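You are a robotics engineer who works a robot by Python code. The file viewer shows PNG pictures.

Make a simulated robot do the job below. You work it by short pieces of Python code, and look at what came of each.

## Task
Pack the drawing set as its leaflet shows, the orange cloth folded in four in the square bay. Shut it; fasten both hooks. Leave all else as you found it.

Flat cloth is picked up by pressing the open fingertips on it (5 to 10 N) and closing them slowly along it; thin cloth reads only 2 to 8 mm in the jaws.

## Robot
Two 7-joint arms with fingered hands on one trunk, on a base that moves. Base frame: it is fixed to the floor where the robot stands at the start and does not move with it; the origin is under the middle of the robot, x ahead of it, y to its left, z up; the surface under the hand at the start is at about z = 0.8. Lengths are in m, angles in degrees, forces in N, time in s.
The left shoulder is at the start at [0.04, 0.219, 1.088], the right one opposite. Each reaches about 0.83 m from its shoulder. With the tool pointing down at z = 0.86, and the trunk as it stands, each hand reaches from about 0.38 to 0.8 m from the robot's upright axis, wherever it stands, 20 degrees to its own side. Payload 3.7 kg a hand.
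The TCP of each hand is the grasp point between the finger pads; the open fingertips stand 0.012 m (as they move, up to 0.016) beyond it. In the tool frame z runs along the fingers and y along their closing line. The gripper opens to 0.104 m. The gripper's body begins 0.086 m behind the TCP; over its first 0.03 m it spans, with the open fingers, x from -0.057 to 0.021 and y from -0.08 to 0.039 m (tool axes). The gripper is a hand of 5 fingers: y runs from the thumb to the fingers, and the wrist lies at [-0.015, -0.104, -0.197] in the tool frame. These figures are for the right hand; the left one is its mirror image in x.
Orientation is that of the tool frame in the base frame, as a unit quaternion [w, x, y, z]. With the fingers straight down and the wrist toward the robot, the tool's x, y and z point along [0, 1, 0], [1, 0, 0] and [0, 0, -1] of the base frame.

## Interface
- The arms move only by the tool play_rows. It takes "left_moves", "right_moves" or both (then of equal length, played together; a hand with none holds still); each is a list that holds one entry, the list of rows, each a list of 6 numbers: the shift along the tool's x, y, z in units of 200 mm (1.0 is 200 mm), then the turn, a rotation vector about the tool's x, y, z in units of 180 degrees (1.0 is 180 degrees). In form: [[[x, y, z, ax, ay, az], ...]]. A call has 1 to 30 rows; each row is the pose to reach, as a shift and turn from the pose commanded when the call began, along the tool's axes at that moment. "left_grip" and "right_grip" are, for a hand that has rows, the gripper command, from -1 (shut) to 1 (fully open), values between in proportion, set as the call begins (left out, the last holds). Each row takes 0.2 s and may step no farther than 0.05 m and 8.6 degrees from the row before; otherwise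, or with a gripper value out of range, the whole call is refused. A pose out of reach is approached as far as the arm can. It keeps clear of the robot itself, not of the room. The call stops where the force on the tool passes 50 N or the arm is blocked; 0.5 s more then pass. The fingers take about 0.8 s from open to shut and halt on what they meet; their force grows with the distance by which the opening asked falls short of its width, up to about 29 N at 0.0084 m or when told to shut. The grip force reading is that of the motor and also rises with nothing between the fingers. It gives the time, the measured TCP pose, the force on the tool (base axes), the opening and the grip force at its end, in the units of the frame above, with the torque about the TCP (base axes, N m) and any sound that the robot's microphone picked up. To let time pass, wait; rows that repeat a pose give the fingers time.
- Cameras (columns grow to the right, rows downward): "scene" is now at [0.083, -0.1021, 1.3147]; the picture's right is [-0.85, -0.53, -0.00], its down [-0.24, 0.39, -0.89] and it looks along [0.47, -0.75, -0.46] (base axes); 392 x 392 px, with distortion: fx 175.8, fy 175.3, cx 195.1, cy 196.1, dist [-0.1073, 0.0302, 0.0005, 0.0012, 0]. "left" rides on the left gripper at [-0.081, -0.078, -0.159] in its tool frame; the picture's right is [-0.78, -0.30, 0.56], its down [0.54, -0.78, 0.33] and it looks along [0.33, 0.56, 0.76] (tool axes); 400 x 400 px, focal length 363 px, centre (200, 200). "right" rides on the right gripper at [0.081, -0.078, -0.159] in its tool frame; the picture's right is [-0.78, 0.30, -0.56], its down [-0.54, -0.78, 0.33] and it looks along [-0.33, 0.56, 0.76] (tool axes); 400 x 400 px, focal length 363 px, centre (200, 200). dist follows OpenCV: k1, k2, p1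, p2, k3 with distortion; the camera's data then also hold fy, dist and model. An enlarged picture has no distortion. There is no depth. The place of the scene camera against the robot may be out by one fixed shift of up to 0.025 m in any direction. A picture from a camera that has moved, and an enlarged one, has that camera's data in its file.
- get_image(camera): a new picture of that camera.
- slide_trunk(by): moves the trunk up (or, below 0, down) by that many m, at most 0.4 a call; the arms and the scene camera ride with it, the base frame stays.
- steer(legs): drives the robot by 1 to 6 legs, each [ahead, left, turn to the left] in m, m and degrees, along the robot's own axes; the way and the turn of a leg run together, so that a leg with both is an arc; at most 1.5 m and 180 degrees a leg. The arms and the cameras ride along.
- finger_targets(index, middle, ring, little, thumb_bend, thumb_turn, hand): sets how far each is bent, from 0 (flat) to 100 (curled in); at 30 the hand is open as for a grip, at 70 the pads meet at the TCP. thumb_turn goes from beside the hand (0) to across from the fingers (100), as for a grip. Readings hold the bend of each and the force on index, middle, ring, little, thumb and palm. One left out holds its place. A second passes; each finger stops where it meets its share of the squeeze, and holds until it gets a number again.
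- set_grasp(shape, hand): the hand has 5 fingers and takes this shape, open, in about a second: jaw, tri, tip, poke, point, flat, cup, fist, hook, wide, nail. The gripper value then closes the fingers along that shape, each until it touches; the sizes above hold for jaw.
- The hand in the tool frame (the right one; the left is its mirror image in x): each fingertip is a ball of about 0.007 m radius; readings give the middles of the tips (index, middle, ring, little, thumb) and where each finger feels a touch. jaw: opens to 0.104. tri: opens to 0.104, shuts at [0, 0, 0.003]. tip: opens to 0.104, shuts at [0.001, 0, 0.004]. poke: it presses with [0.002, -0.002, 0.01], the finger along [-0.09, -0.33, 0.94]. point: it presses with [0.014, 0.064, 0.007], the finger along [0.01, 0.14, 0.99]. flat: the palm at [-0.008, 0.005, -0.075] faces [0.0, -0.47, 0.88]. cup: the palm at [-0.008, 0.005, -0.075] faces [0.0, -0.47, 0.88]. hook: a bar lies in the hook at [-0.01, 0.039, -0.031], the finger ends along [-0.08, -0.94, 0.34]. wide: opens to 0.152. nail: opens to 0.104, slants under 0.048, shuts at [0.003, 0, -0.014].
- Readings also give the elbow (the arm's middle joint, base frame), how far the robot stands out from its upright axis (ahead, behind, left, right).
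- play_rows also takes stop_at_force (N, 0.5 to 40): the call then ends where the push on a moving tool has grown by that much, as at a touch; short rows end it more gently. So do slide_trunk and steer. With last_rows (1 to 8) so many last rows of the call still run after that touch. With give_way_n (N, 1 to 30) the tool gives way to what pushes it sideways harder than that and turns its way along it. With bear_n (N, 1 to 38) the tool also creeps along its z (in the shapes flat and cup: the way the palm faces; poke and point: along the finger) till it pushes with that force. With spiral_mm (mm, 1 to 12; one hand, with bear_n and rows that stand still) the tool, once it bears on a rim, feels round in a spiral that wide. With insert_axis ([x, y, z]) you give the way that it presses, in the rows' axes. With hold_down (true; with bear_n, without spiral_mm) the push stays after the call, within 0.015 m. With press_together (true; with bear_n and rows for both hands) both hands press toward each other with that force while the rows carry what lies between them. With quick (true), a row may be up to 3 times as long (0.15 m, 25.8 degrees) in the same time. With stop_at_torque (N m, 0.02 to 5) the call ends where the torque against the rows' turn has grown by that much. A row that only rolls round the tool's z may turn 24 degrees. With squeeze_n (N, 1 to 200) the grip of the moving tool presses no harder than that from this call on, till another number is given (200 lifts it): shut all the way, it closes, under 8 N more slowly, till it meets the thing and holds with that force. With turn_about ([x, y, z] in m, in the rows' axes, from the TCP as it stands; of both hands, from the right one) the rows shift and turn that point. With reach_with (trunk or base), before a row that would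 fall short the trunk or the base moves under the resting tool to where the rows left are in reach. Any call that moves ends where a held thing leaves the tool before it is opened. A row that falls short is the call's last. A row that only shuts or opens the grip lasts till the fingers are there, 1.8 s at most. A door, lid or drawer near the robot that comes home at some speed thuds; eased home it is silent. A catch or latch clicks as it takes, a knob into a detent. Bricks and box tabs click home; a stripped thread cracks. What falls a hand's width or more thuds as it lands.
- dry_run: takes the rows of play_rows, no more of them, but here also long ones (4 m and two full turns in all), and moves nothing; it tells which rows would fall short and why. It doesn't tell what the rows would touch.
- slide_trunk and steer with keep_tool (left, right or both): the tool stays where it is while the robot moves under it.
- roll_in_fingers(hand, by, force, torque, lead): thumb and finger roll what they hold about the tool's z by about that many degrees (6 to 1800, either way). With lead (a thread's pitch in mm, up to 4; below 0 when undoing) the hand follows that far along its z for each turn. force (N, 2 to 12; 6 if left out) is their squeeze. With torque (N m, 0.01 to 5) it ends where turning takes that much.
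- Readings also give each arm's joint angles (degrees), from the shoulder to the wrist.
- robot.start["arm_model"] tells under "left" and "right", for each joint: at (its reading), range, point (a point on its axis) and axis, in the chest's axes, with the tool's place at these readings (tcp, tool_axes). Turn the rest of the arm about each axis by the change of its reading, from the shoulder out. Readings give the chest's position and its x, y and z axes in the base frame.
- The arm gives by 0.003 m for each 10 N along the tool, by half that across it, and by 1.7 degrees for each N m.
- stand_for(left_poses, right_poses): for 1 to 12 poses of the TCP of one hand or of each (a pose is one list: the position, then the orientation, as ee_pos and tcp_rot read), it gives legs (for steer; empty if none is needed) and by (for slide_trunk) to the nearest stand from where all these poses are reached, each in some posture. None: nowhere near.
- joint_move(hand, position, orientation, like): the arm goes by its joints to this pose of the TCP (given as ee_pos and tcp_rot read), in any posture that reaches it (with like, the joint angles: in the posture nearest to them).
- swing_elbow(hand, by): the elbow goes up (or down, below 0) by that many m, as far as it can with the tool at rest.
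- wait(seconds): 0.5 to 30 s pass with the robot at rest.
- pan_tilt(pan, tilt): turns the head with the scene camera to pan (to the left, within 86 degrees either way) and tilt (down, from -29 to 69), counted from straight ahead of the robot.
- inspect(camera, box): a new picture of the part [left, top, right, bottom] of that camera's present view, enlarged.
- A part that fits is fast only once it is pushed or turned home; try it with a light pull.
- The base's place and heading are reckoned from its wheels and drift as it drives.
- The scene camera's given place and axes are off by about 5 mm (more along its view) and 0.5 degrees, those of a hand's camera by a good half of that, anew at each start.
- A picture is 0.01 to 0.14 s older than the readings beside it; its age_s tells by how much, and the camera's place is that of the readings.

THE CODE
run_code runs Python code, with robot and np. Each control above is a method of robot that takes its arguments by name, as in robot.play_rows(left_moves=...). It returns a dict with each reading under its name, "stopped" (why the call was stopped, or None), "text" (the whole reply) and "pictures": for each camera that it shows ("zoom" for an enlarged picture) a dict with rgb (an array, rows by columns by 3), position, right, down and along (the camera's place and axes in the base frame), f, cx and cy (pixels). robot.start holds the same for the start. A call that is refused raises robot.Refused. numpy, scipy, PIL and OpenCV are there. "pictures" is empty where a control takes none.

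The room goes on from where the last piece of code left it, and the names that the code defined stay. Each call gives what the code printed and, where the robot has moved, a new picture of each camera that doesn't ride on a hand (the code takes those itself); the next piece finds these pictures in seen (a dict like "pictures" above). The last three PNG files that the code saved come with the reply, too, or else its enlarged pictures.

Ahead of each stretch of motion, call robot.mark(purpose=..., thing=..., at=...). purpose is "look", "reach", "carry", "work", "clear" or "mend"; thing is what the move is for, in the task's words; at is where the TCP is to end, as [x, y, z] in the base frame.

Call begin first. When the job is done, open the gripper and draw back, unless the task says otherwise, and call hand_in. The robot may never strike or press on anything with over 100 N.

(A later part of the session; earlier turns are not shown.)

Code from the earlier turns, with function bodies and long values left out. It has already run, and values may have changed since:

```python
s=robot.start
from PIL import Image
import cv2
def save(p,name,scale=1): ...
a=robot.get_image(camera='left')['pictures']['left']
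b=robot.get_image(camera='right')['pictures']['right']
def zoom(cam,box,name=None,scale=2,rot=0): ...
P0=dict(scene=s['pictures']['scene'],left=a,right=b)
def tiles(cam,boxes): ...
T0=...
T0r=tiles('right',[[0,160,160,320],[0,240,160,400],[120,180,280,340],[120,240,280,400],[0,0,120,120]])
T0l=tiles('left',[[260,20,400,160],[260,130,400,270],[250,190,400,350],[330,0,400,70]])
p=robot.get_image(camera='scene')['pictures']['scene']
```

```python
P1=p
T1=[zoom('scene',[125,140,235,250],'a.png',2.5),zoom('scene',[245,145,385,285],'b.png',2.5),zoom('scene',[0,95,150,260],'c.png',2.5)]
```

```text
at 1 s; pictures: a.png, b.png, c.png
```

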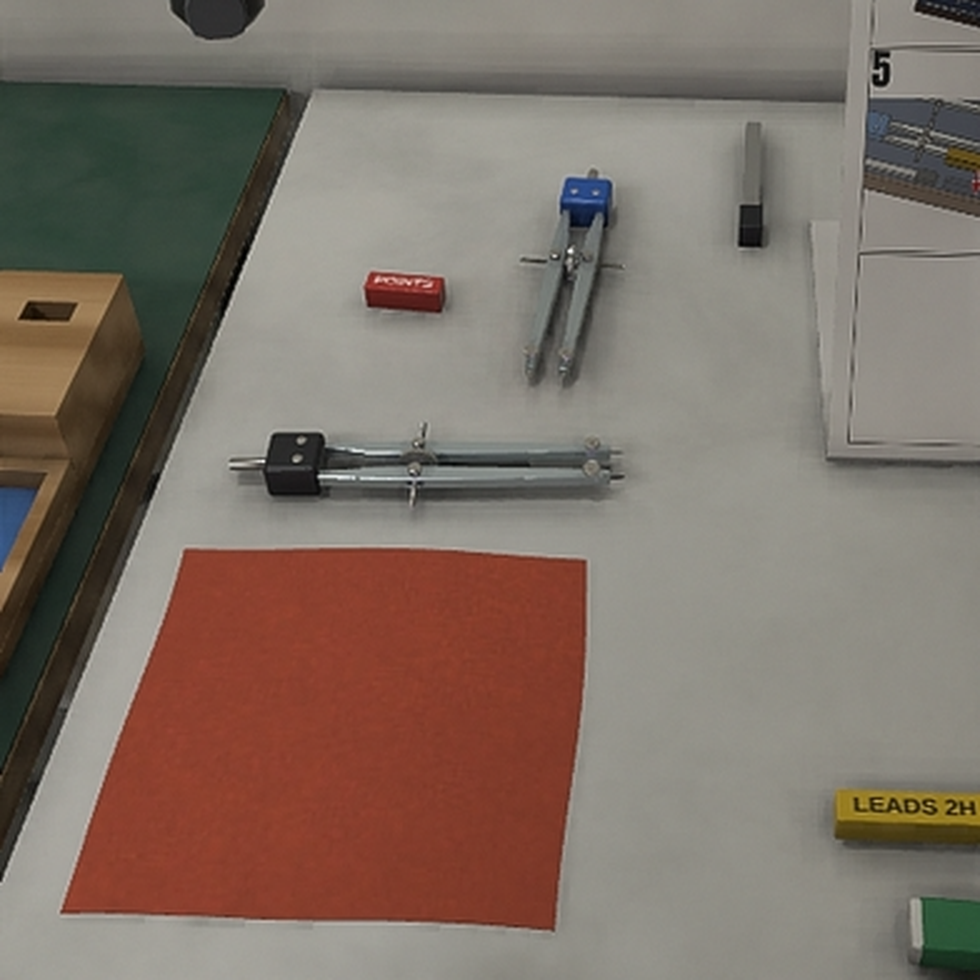

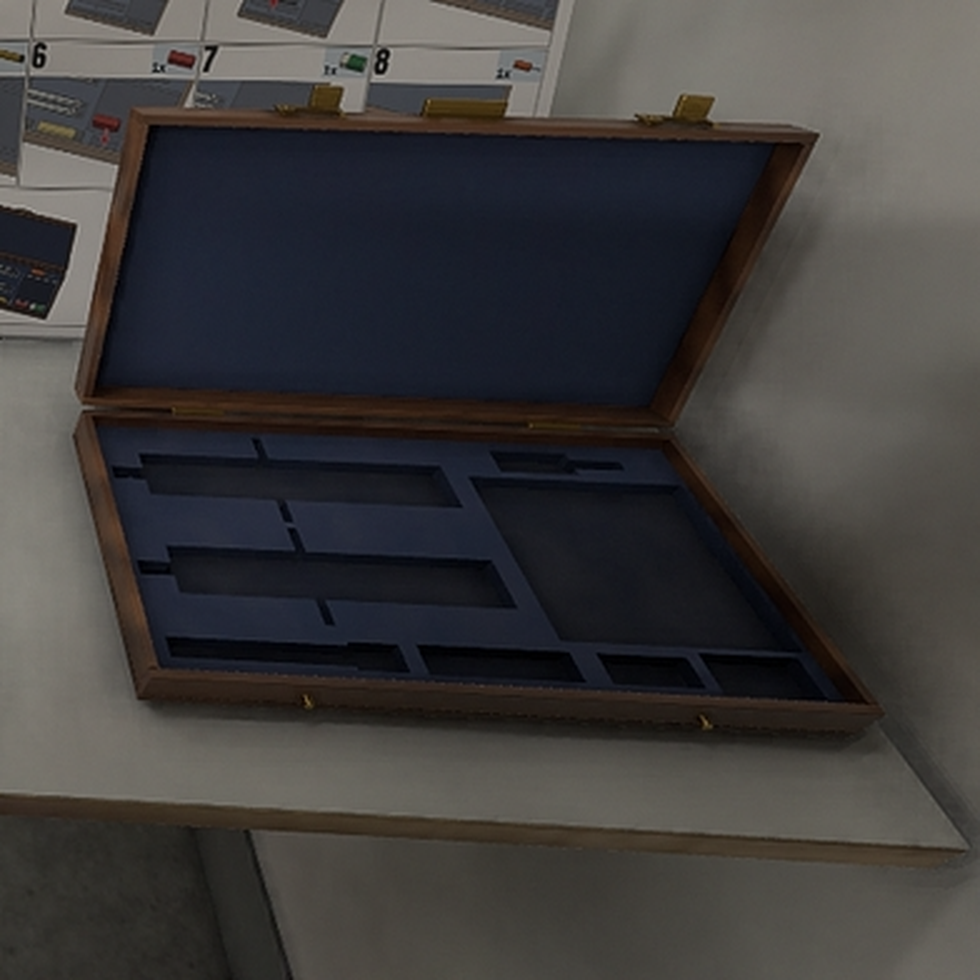

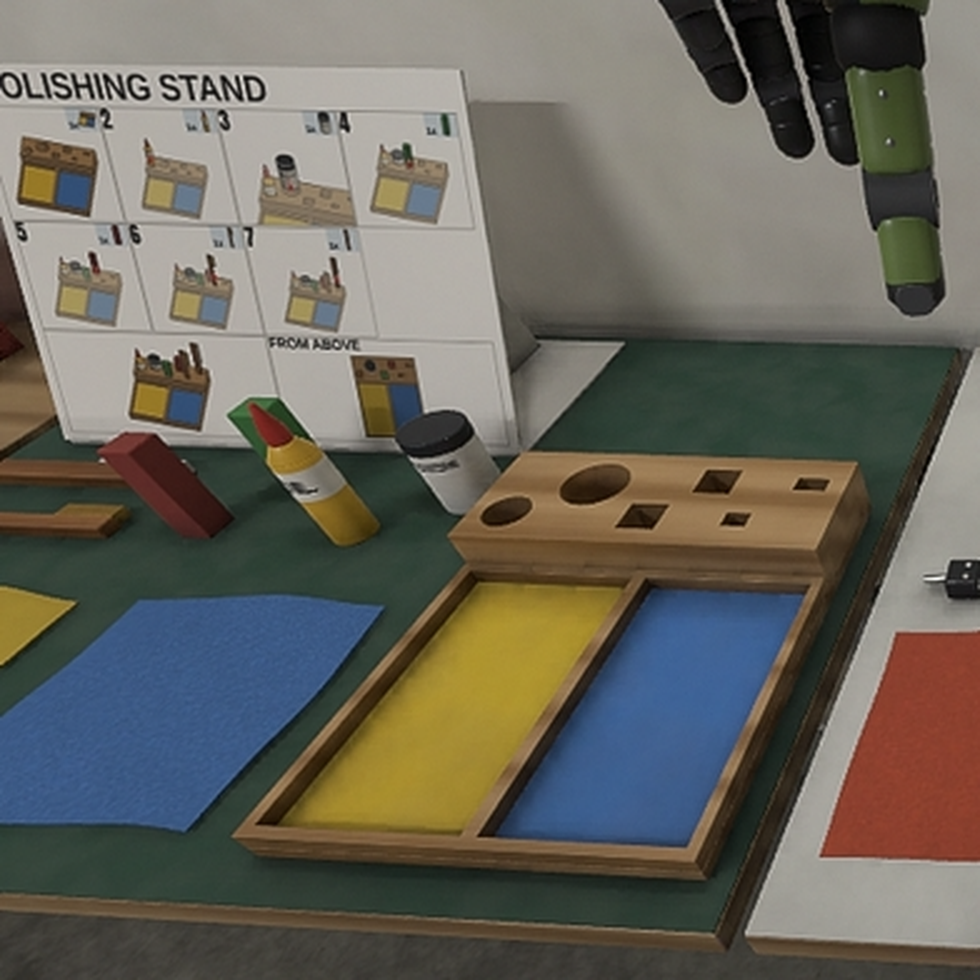

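```python
T1+=tiles('scene',[[255,195,320,260],[305,195,375,265],[210,215,255,260],[145,175,200,210],[160,145,220,190],[255,145,315,205],[310,145,370,205],[125,195,195,255]])
robot.mark(purpose='look',thing='screwdriver',at=[0.4259,-0.0293,1.1759])
r=robot.pan_tilt(pan=35,tilt=30)
p=robot.get_image(camera='scene')['pictures']['scene']
save(p,'s.png',2.5)
```

```text
at 3 s; pictures: scene, s.png
```

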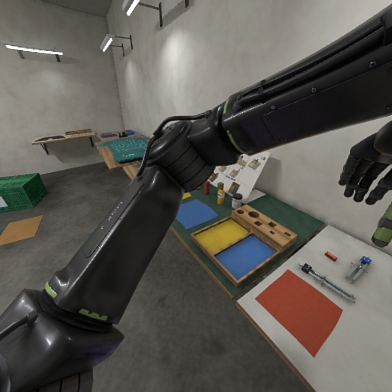

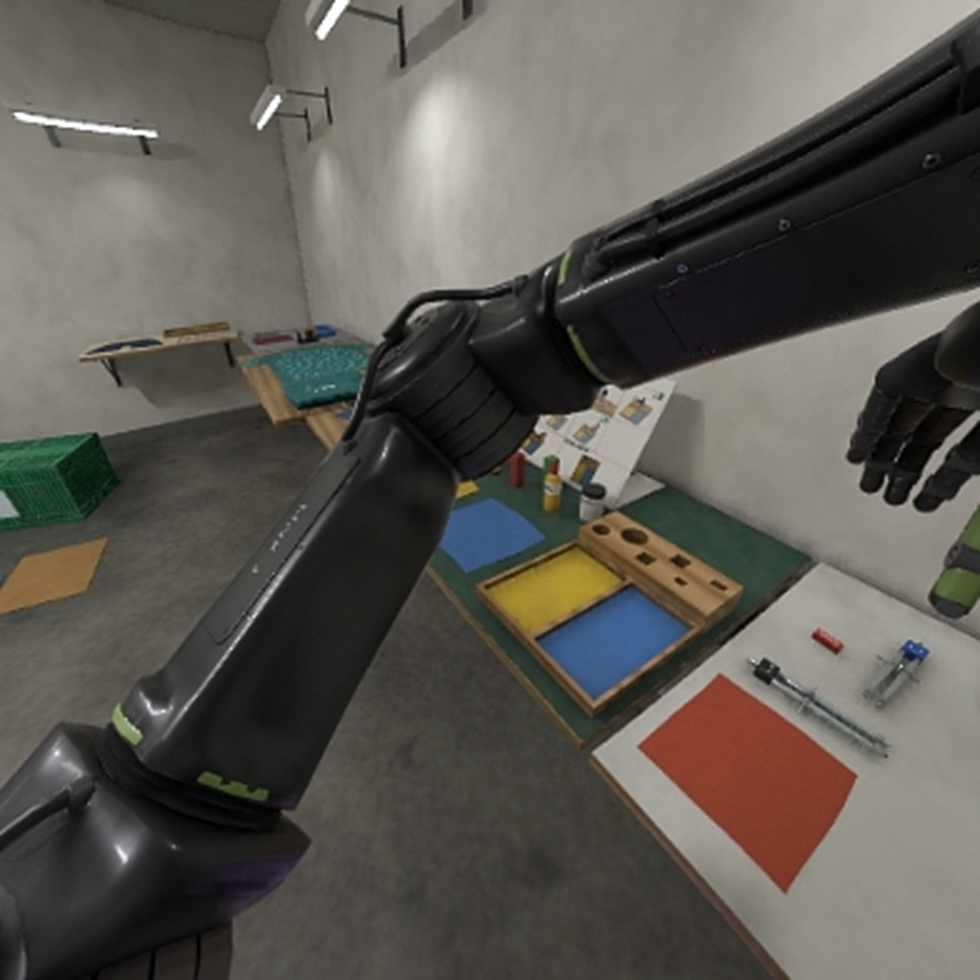

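```python
from scipy.spatial.transform import Rotation as Rot
from scipy.optimize import least_squares
np.set_printoptions(precision=4,suppress=True,linewidth=150)
P2=p
def ray(p,u,v):
    fx=p['f'];fy=p.get('fy',fx)
    if p.get('dist') is not None and np.any(np.array(p['dist'])!=0):
        K=np.array([[fx,0,p['cx']],[0,fy,p['cy']],[0,0,1]])
        x,y=cv2.undistortPointsIter(np.array([[[u,v]]],float),K,np.array(p['dist'],float),None,None,(3,100,1e-9))[0,0]
    else: x=(u-p['cx'])/fx;y=(v-p['cy'])/fy
    d=np.array(p['along'])+x*np.array(p['right'])+y*np.array(p['down'])
    return np.array(p['position'],float),d/np.linalg.norm(d)
def proj(p,X):
    X=np.array(X,float);d=X-np.array(p['position'])
    z=d@p['along'];x=d@p['right']/z;y=d@p['down']/z
    if p.get('dist') is not None:
        k1,k2,p1,p2,k3=p['dist'];r2=x*x+y*y;k=1+k1*r2+k2*r2**2+k3*r2**3
        x,y=x*k+2*p1*x*y+p2*(r2+2*x*x),y*k+p1*(r2+2*y*y)+2*p2*x*y
    return np.stack([p['cx']+p['f']*x,p['cy']+p.get('fy',p['f'])*y],-1)
def onz(p,u,v,z):
    o,d=ray(p,u,v);return o+d*(z-o[2])/d[2]
def tri(obs):
    A=np.zeros((3,3));b=np.zeros(3);R=[ray(*o) for o in obs]
    for o,d in R:
        M=np.eye(3)-np.outer(d,d);A+=M;b+=M@o
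    X=np.linalg.solve(A,b)
    return X,[round(float(np.linalg.norm(np.cross(X-o,d))),4) for o,d in R]
for t in T1[:2]+T0l: print({k:v for k,v in t.items() if k!='rgb'},t['rgb'].shape)
# cloth corners: left cam (x2 image) and scene zoom (x2.5)
for (ul,vl),(us,vs) in [((533,457),(185,549)),((768,406),(586,560)),((555,690),(62,912)),((484,110),(314,90))]:
    print(tri([(P0['left'],ul/2,vl/2),(T1[0],us/2.5,vs/2.5)]))
for nm,(u,v) in dict(tfl=(300,643),tfr=(958,668),tbl=(397,374),cfl=(665,621),cfr=(925,625)).items():
    print(nm,onz(P1,u/2.5,v/2.5,0.8))
```

```text
{'position': array([ 0.118 , -0.0339,  1.2808]), 'right': array([-0.3077, -0.9515, -0.0017]), 'down': array([-0.6734,  0.219 , -0.7061]), 'along': array([ 0.6722, -0.2161, -0.7081]), 'f': 607.0, 'cx': 250.8, 'cy': 200.1, 'age_s': 0.049} (392, 392, 3)
{'position': array([ 0.118 , -0.0339,  1.2808]), 'right': array([-0.3077, -0.9515, -0.0017]), 'down': array([-0.6734,  0.219 , -0.7061]), 'along': array([ 0.6722, -0.2161, -0.7081]), 'f': 435.0, 'cx': -124.7, 'cy': 144.6, 'age_s': 0.049} (392, 392, 3)
{'position': array([ 0.3472, -0.1106,  1.3349]), 'right': array([-0.2981, -0.775 , -0.5571]), 'down': array([-0.7782,  0.5353, -0.3283]), 'along': array([ 0.5527,  0.3357, -0.7627]), 'f': 1037.0, 'cx': -171.4, 'cy': 514.3, 'age_s': 0.042} (400, 400, 3)
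{'position': array([ 0.3472, -0.1106,  1.3349]), 'right': array([-0.2981, -0.775 , -0.5571]), 'down': array([-0.7782,  0.5353, -0.3283]), 'along': array([ 0.5527,  0.3357, -0.7627]), 'f': 1037.0, 'cx': -171.4, 'cy': 200.0, 'age_s': 0.042} (400, 400, 3)
{'position': array([ 0.3472, -0.1106,  1.3349]), 'right': array([-0.2981, -0.775 , -0.5571]), 'down': array([-0.7782,  0.5353, -0.3283]), 'along': array([ 0.5527,  0.3357, -0.7627]), 'f': 907.4, 'cx': -100.0, 'cy': 25.0, 'age_s': 0.042} (400, 400, 3)
{'position': array([ 0.3472, -0.1106,  1.3349]), 'right': array([-0.2981, -0.775 , -0.5571]), 'down': array([-0.7782,  0.5353, -0.3283]), 'along': array([ 0.5527,  0.3357, -0.7627]), 'f': 2074.0, 'cx': -742.9, 'cy': 1142.9, 'age_s': 0.042} (400, 400, 3)
(array([0.5991, 0.0184, 0.8124]), [0.0095, 0.0095])
(array([ 0.5439, -0.1444,  0.8054]), [0.0077, 0.0077])
(array([0.4354, 0.077 , 0.8157]), [0.009, 0.009])
(array([ 0.9611, -0.0964,  0.8123]), [0.0113, 0.0113])
tfl [0.4009 0.1077 0.8   ]
tfr [ 0.1231 -0.6142  0.8   ]
tbl [ 0.9697 -0.1043  0.8   ]
cfl [ 0.2943 -0.3159  0.8   ]
cfr [ 0.175 -0.631  0.8  ]
at 3 s; pictures: none, as the robot has not moved
```

```python
from PIL import ImageDraw
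def show(p,name,scale=2.5,grid=50,gain=1.0,pts=None):
    arr=p['rgb'].astype(float)
    if gain!=1: arr=255*np.clip(arr*gain/255,0,1)**0.8
    im=Image.fromarray(arr.astype(np.uint8)); im=im.resize((int(im.width*scale),int(im.height*scale)),Image.LANCZOS)
    d=ImageDraw.Draw(im)
    if pts is not None:
        for X in pts:
            u,v=(proj(p,X)+0.5)*scale
            d.ellipse([u-3,v-3,u+3,v+3],outline=(0,255,0))
    im.save(name)
show(T0l[0],'a.png');show(T0l[1],'b.png');show(T0r[1],'c.png',gain=1.8)
```

```text
at 3 s; pictures: a.png, b.png, c.png
```

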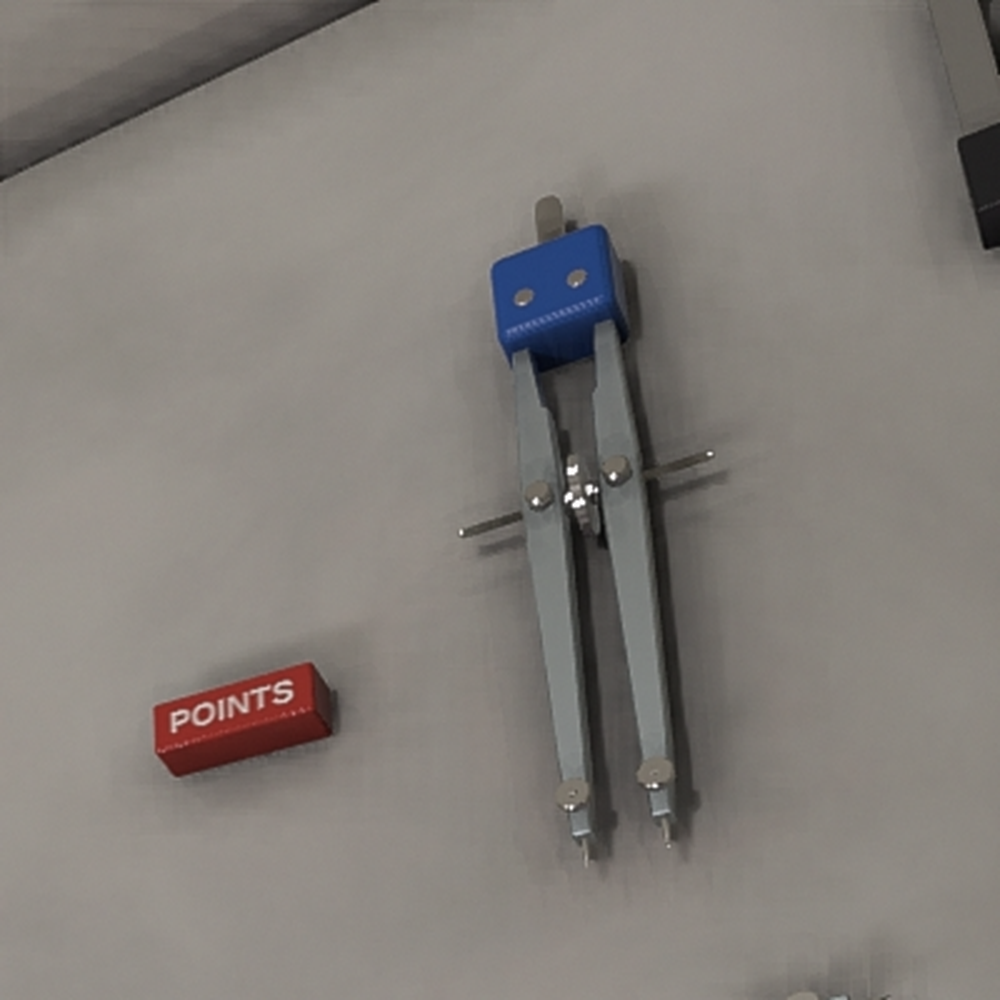

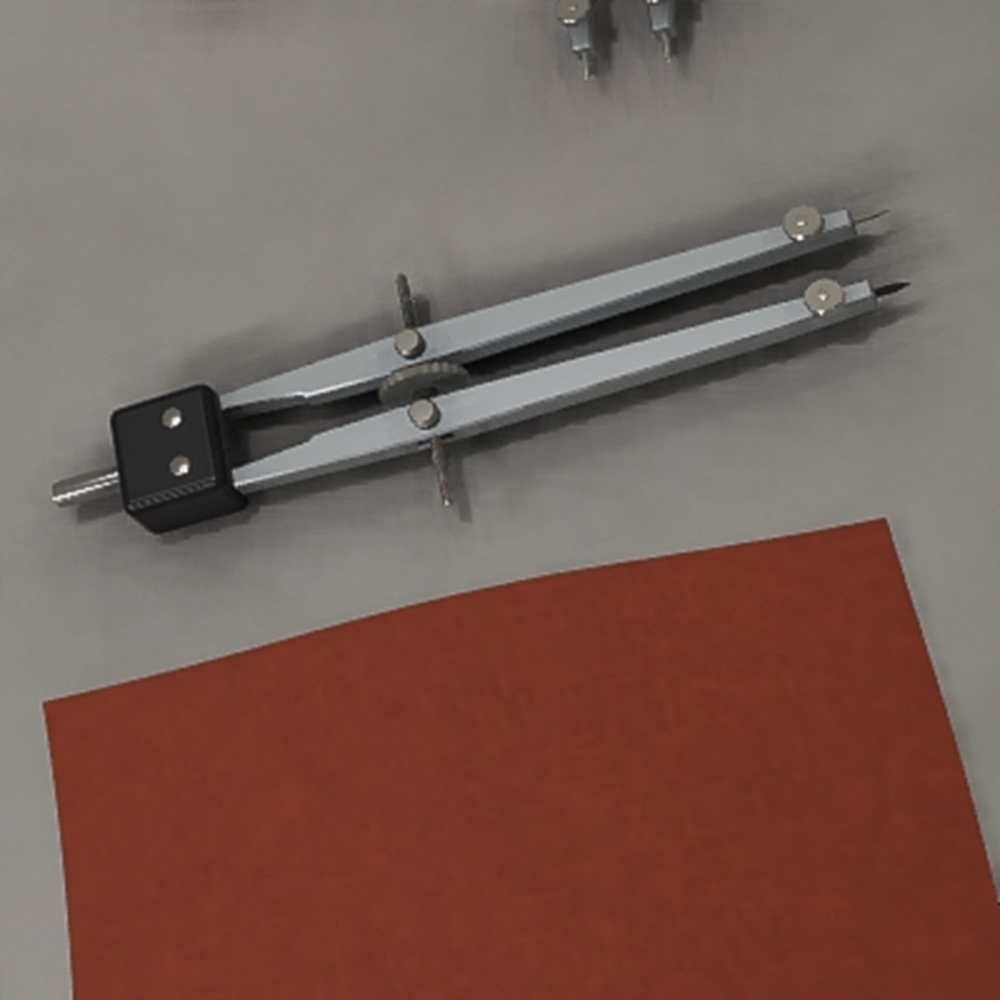

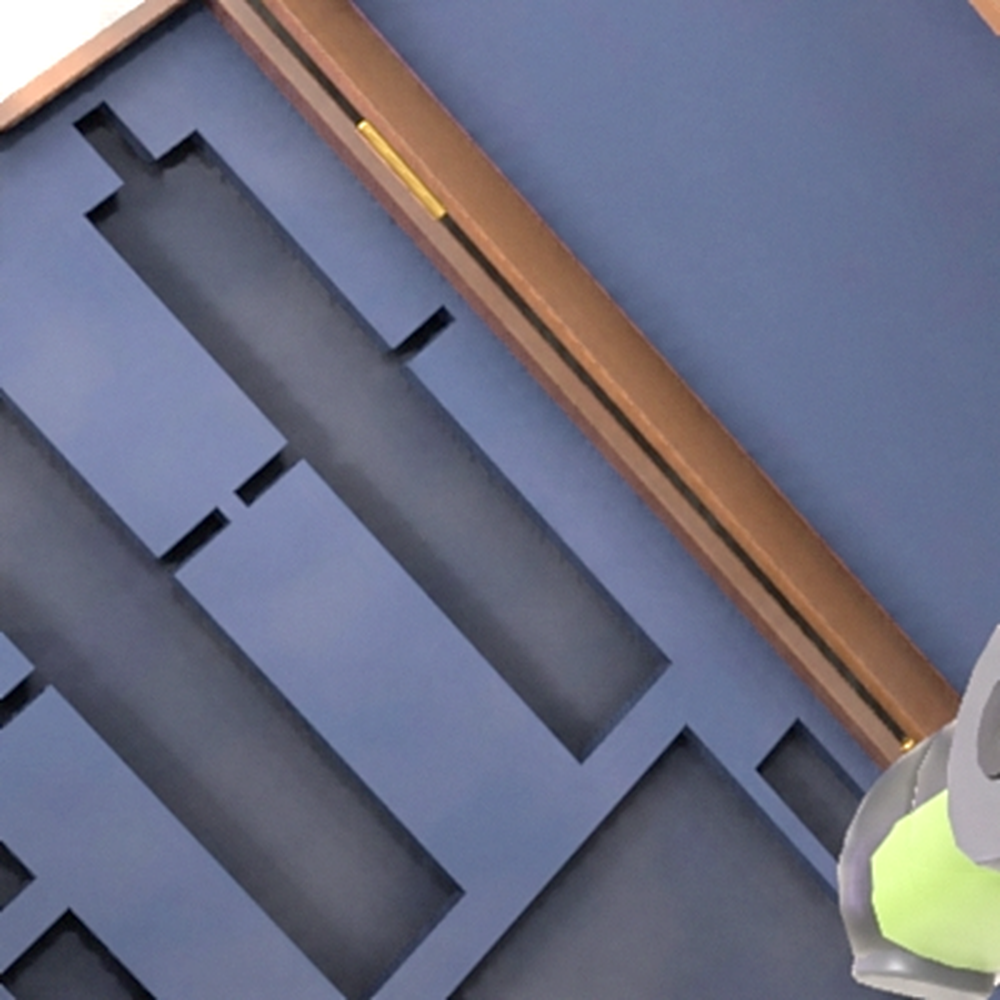

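```python
show(T0r[0],'a.png',gain=1.6);show(T0r[3],'b.png',gain=1.6);show(T0[0],'c.png',gain=1.8)
```

```text
at 3 s; pictures: a.png, b.png, c.png
```

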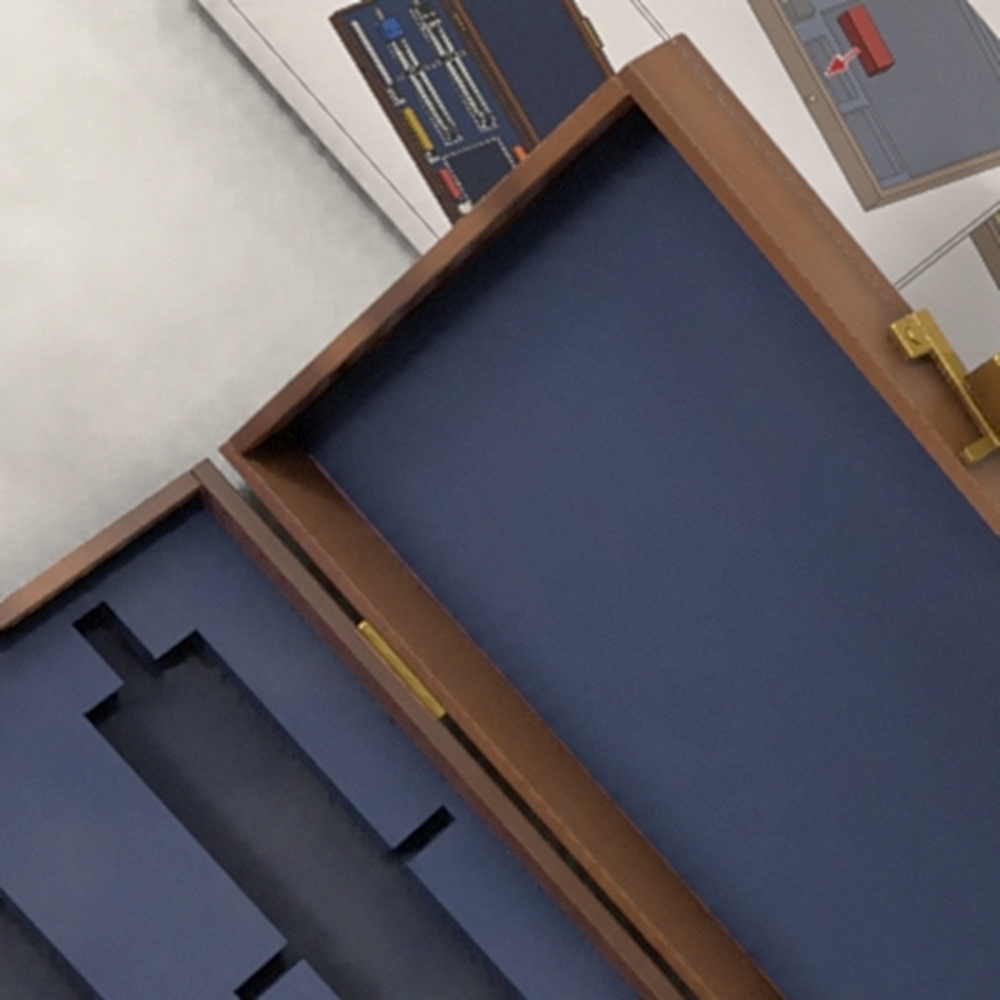

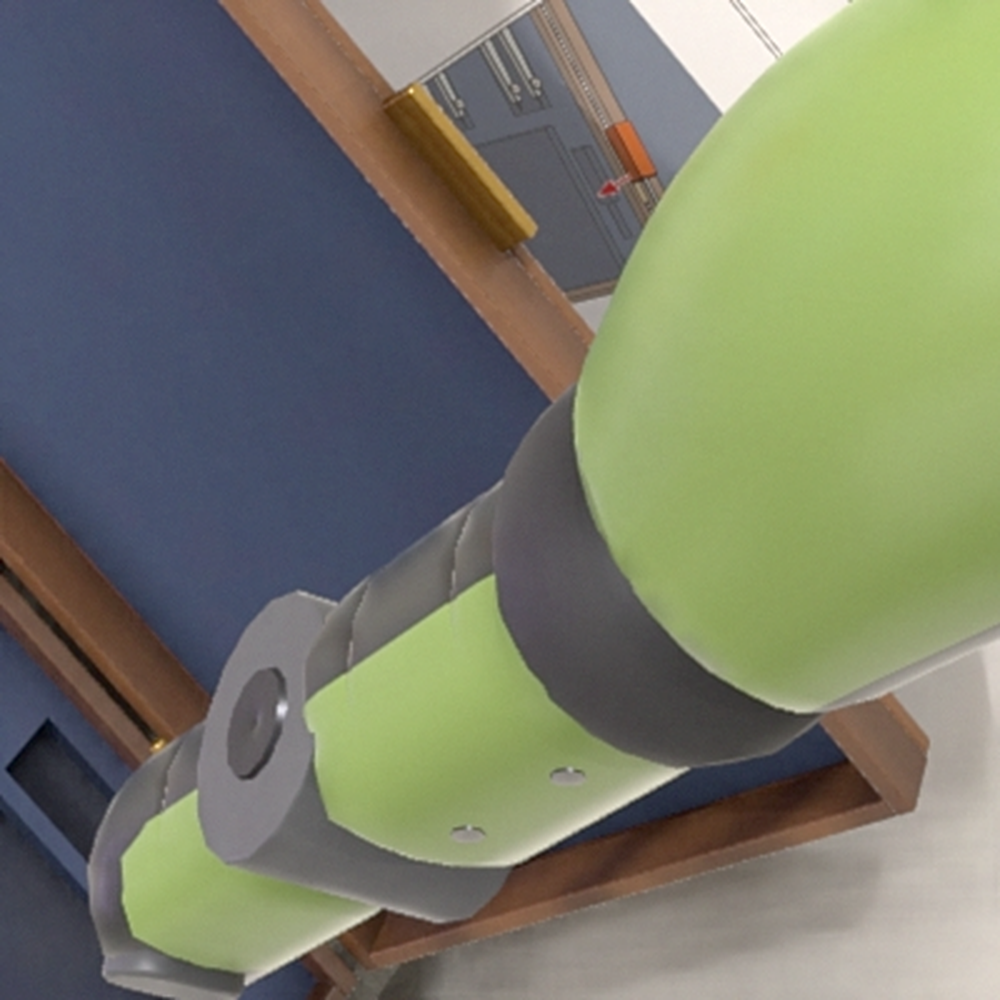

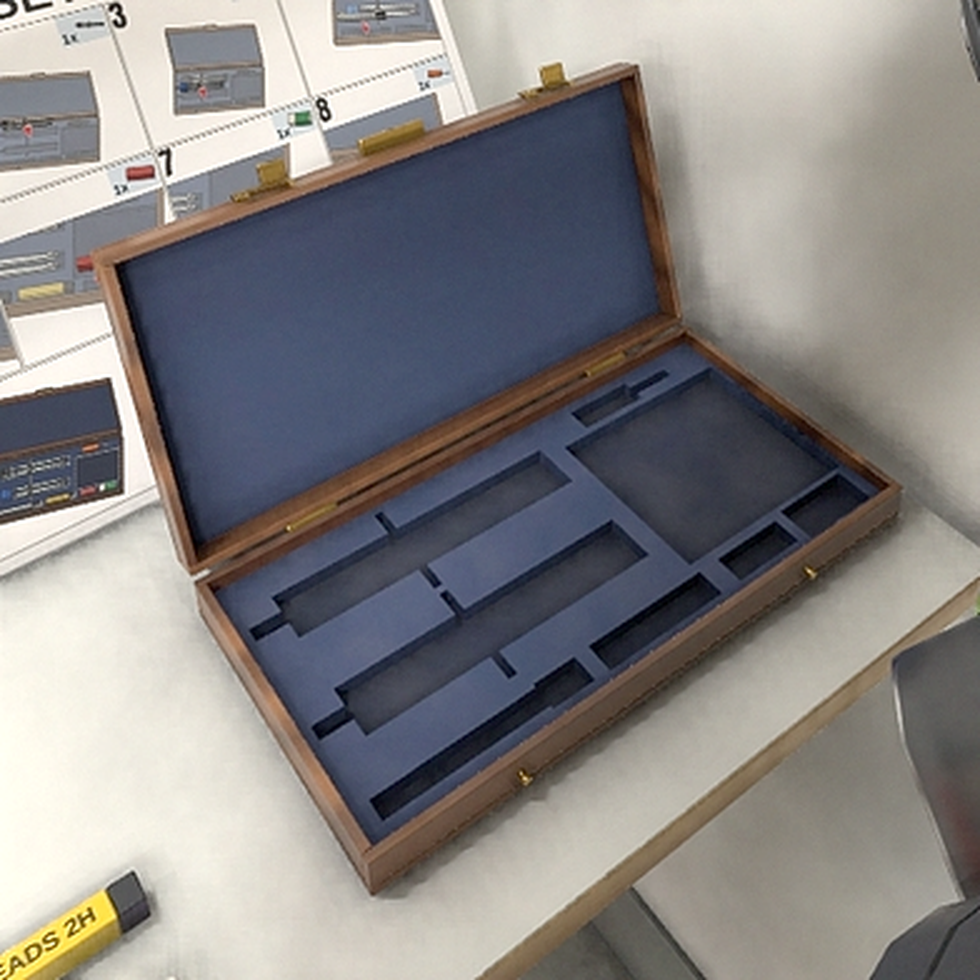

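```python
show(T1[3],'a.png',gain=2.4);show(T1[4],'b.png',gain=2.4);show(T0r[4],'c.png')
```

```text
at 3 s; pictures: a.png, b.png, c.png
```

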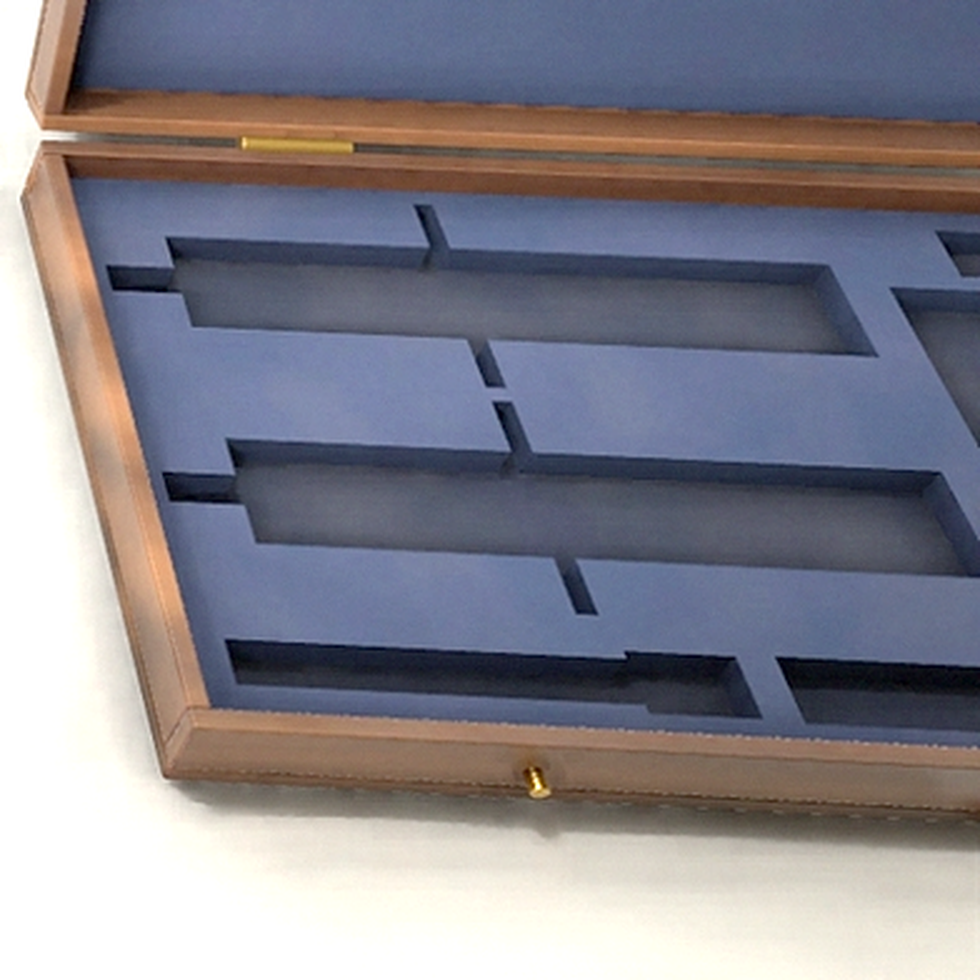

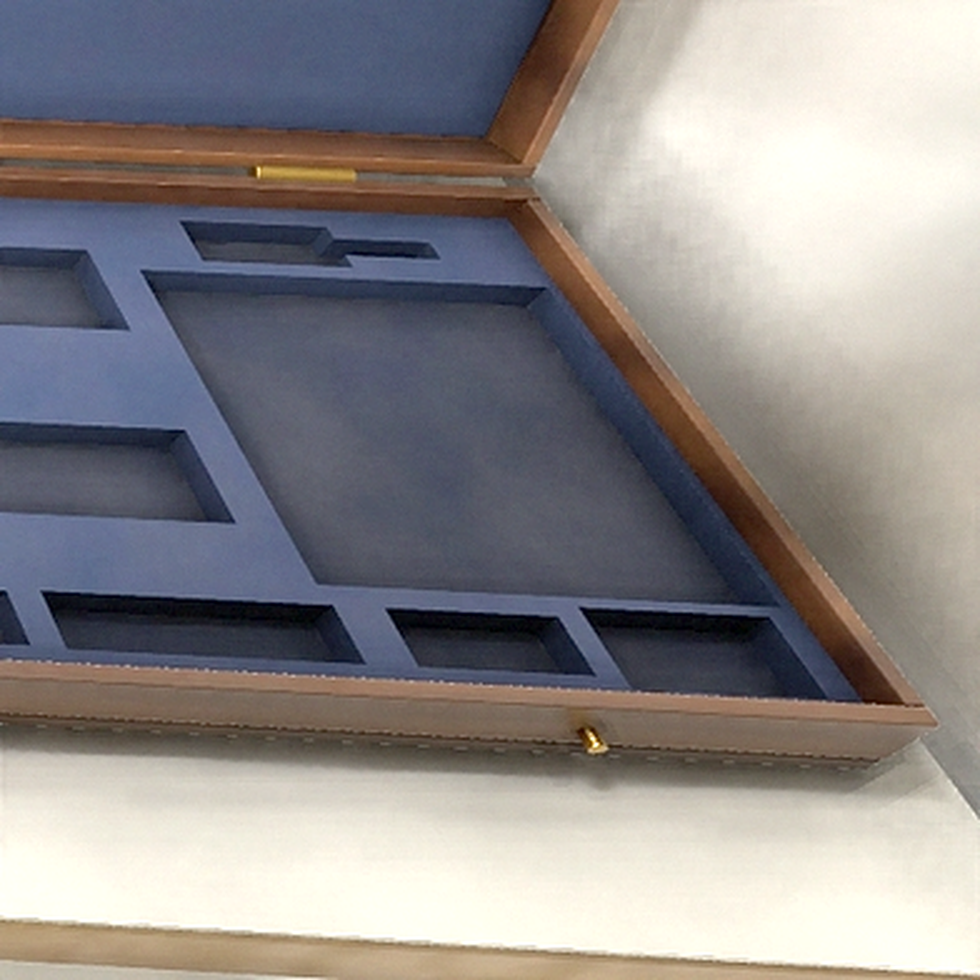

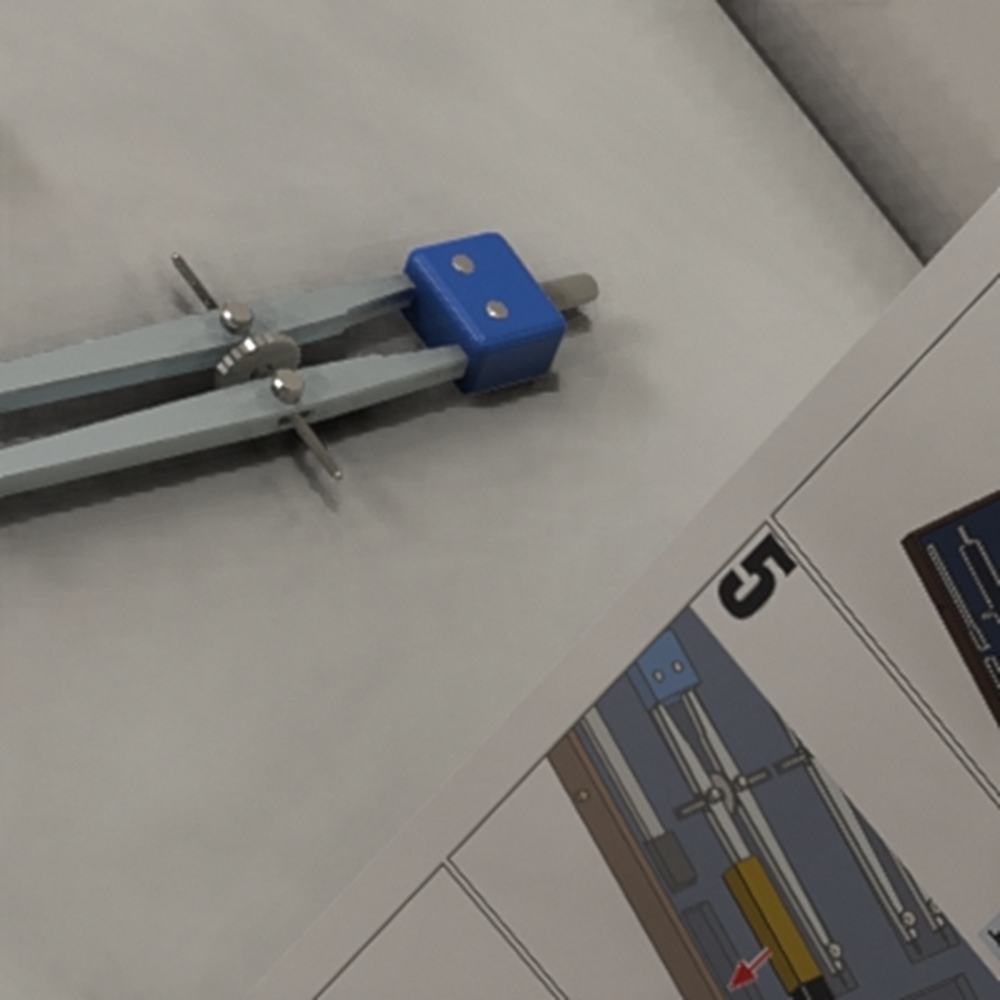

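```python
show(T1[5],'a.png');show(T1[6],'b.png');show(T1[7],'c.png')
```

```text
at 3 s; pictures: a.png, b.png, c.png
```

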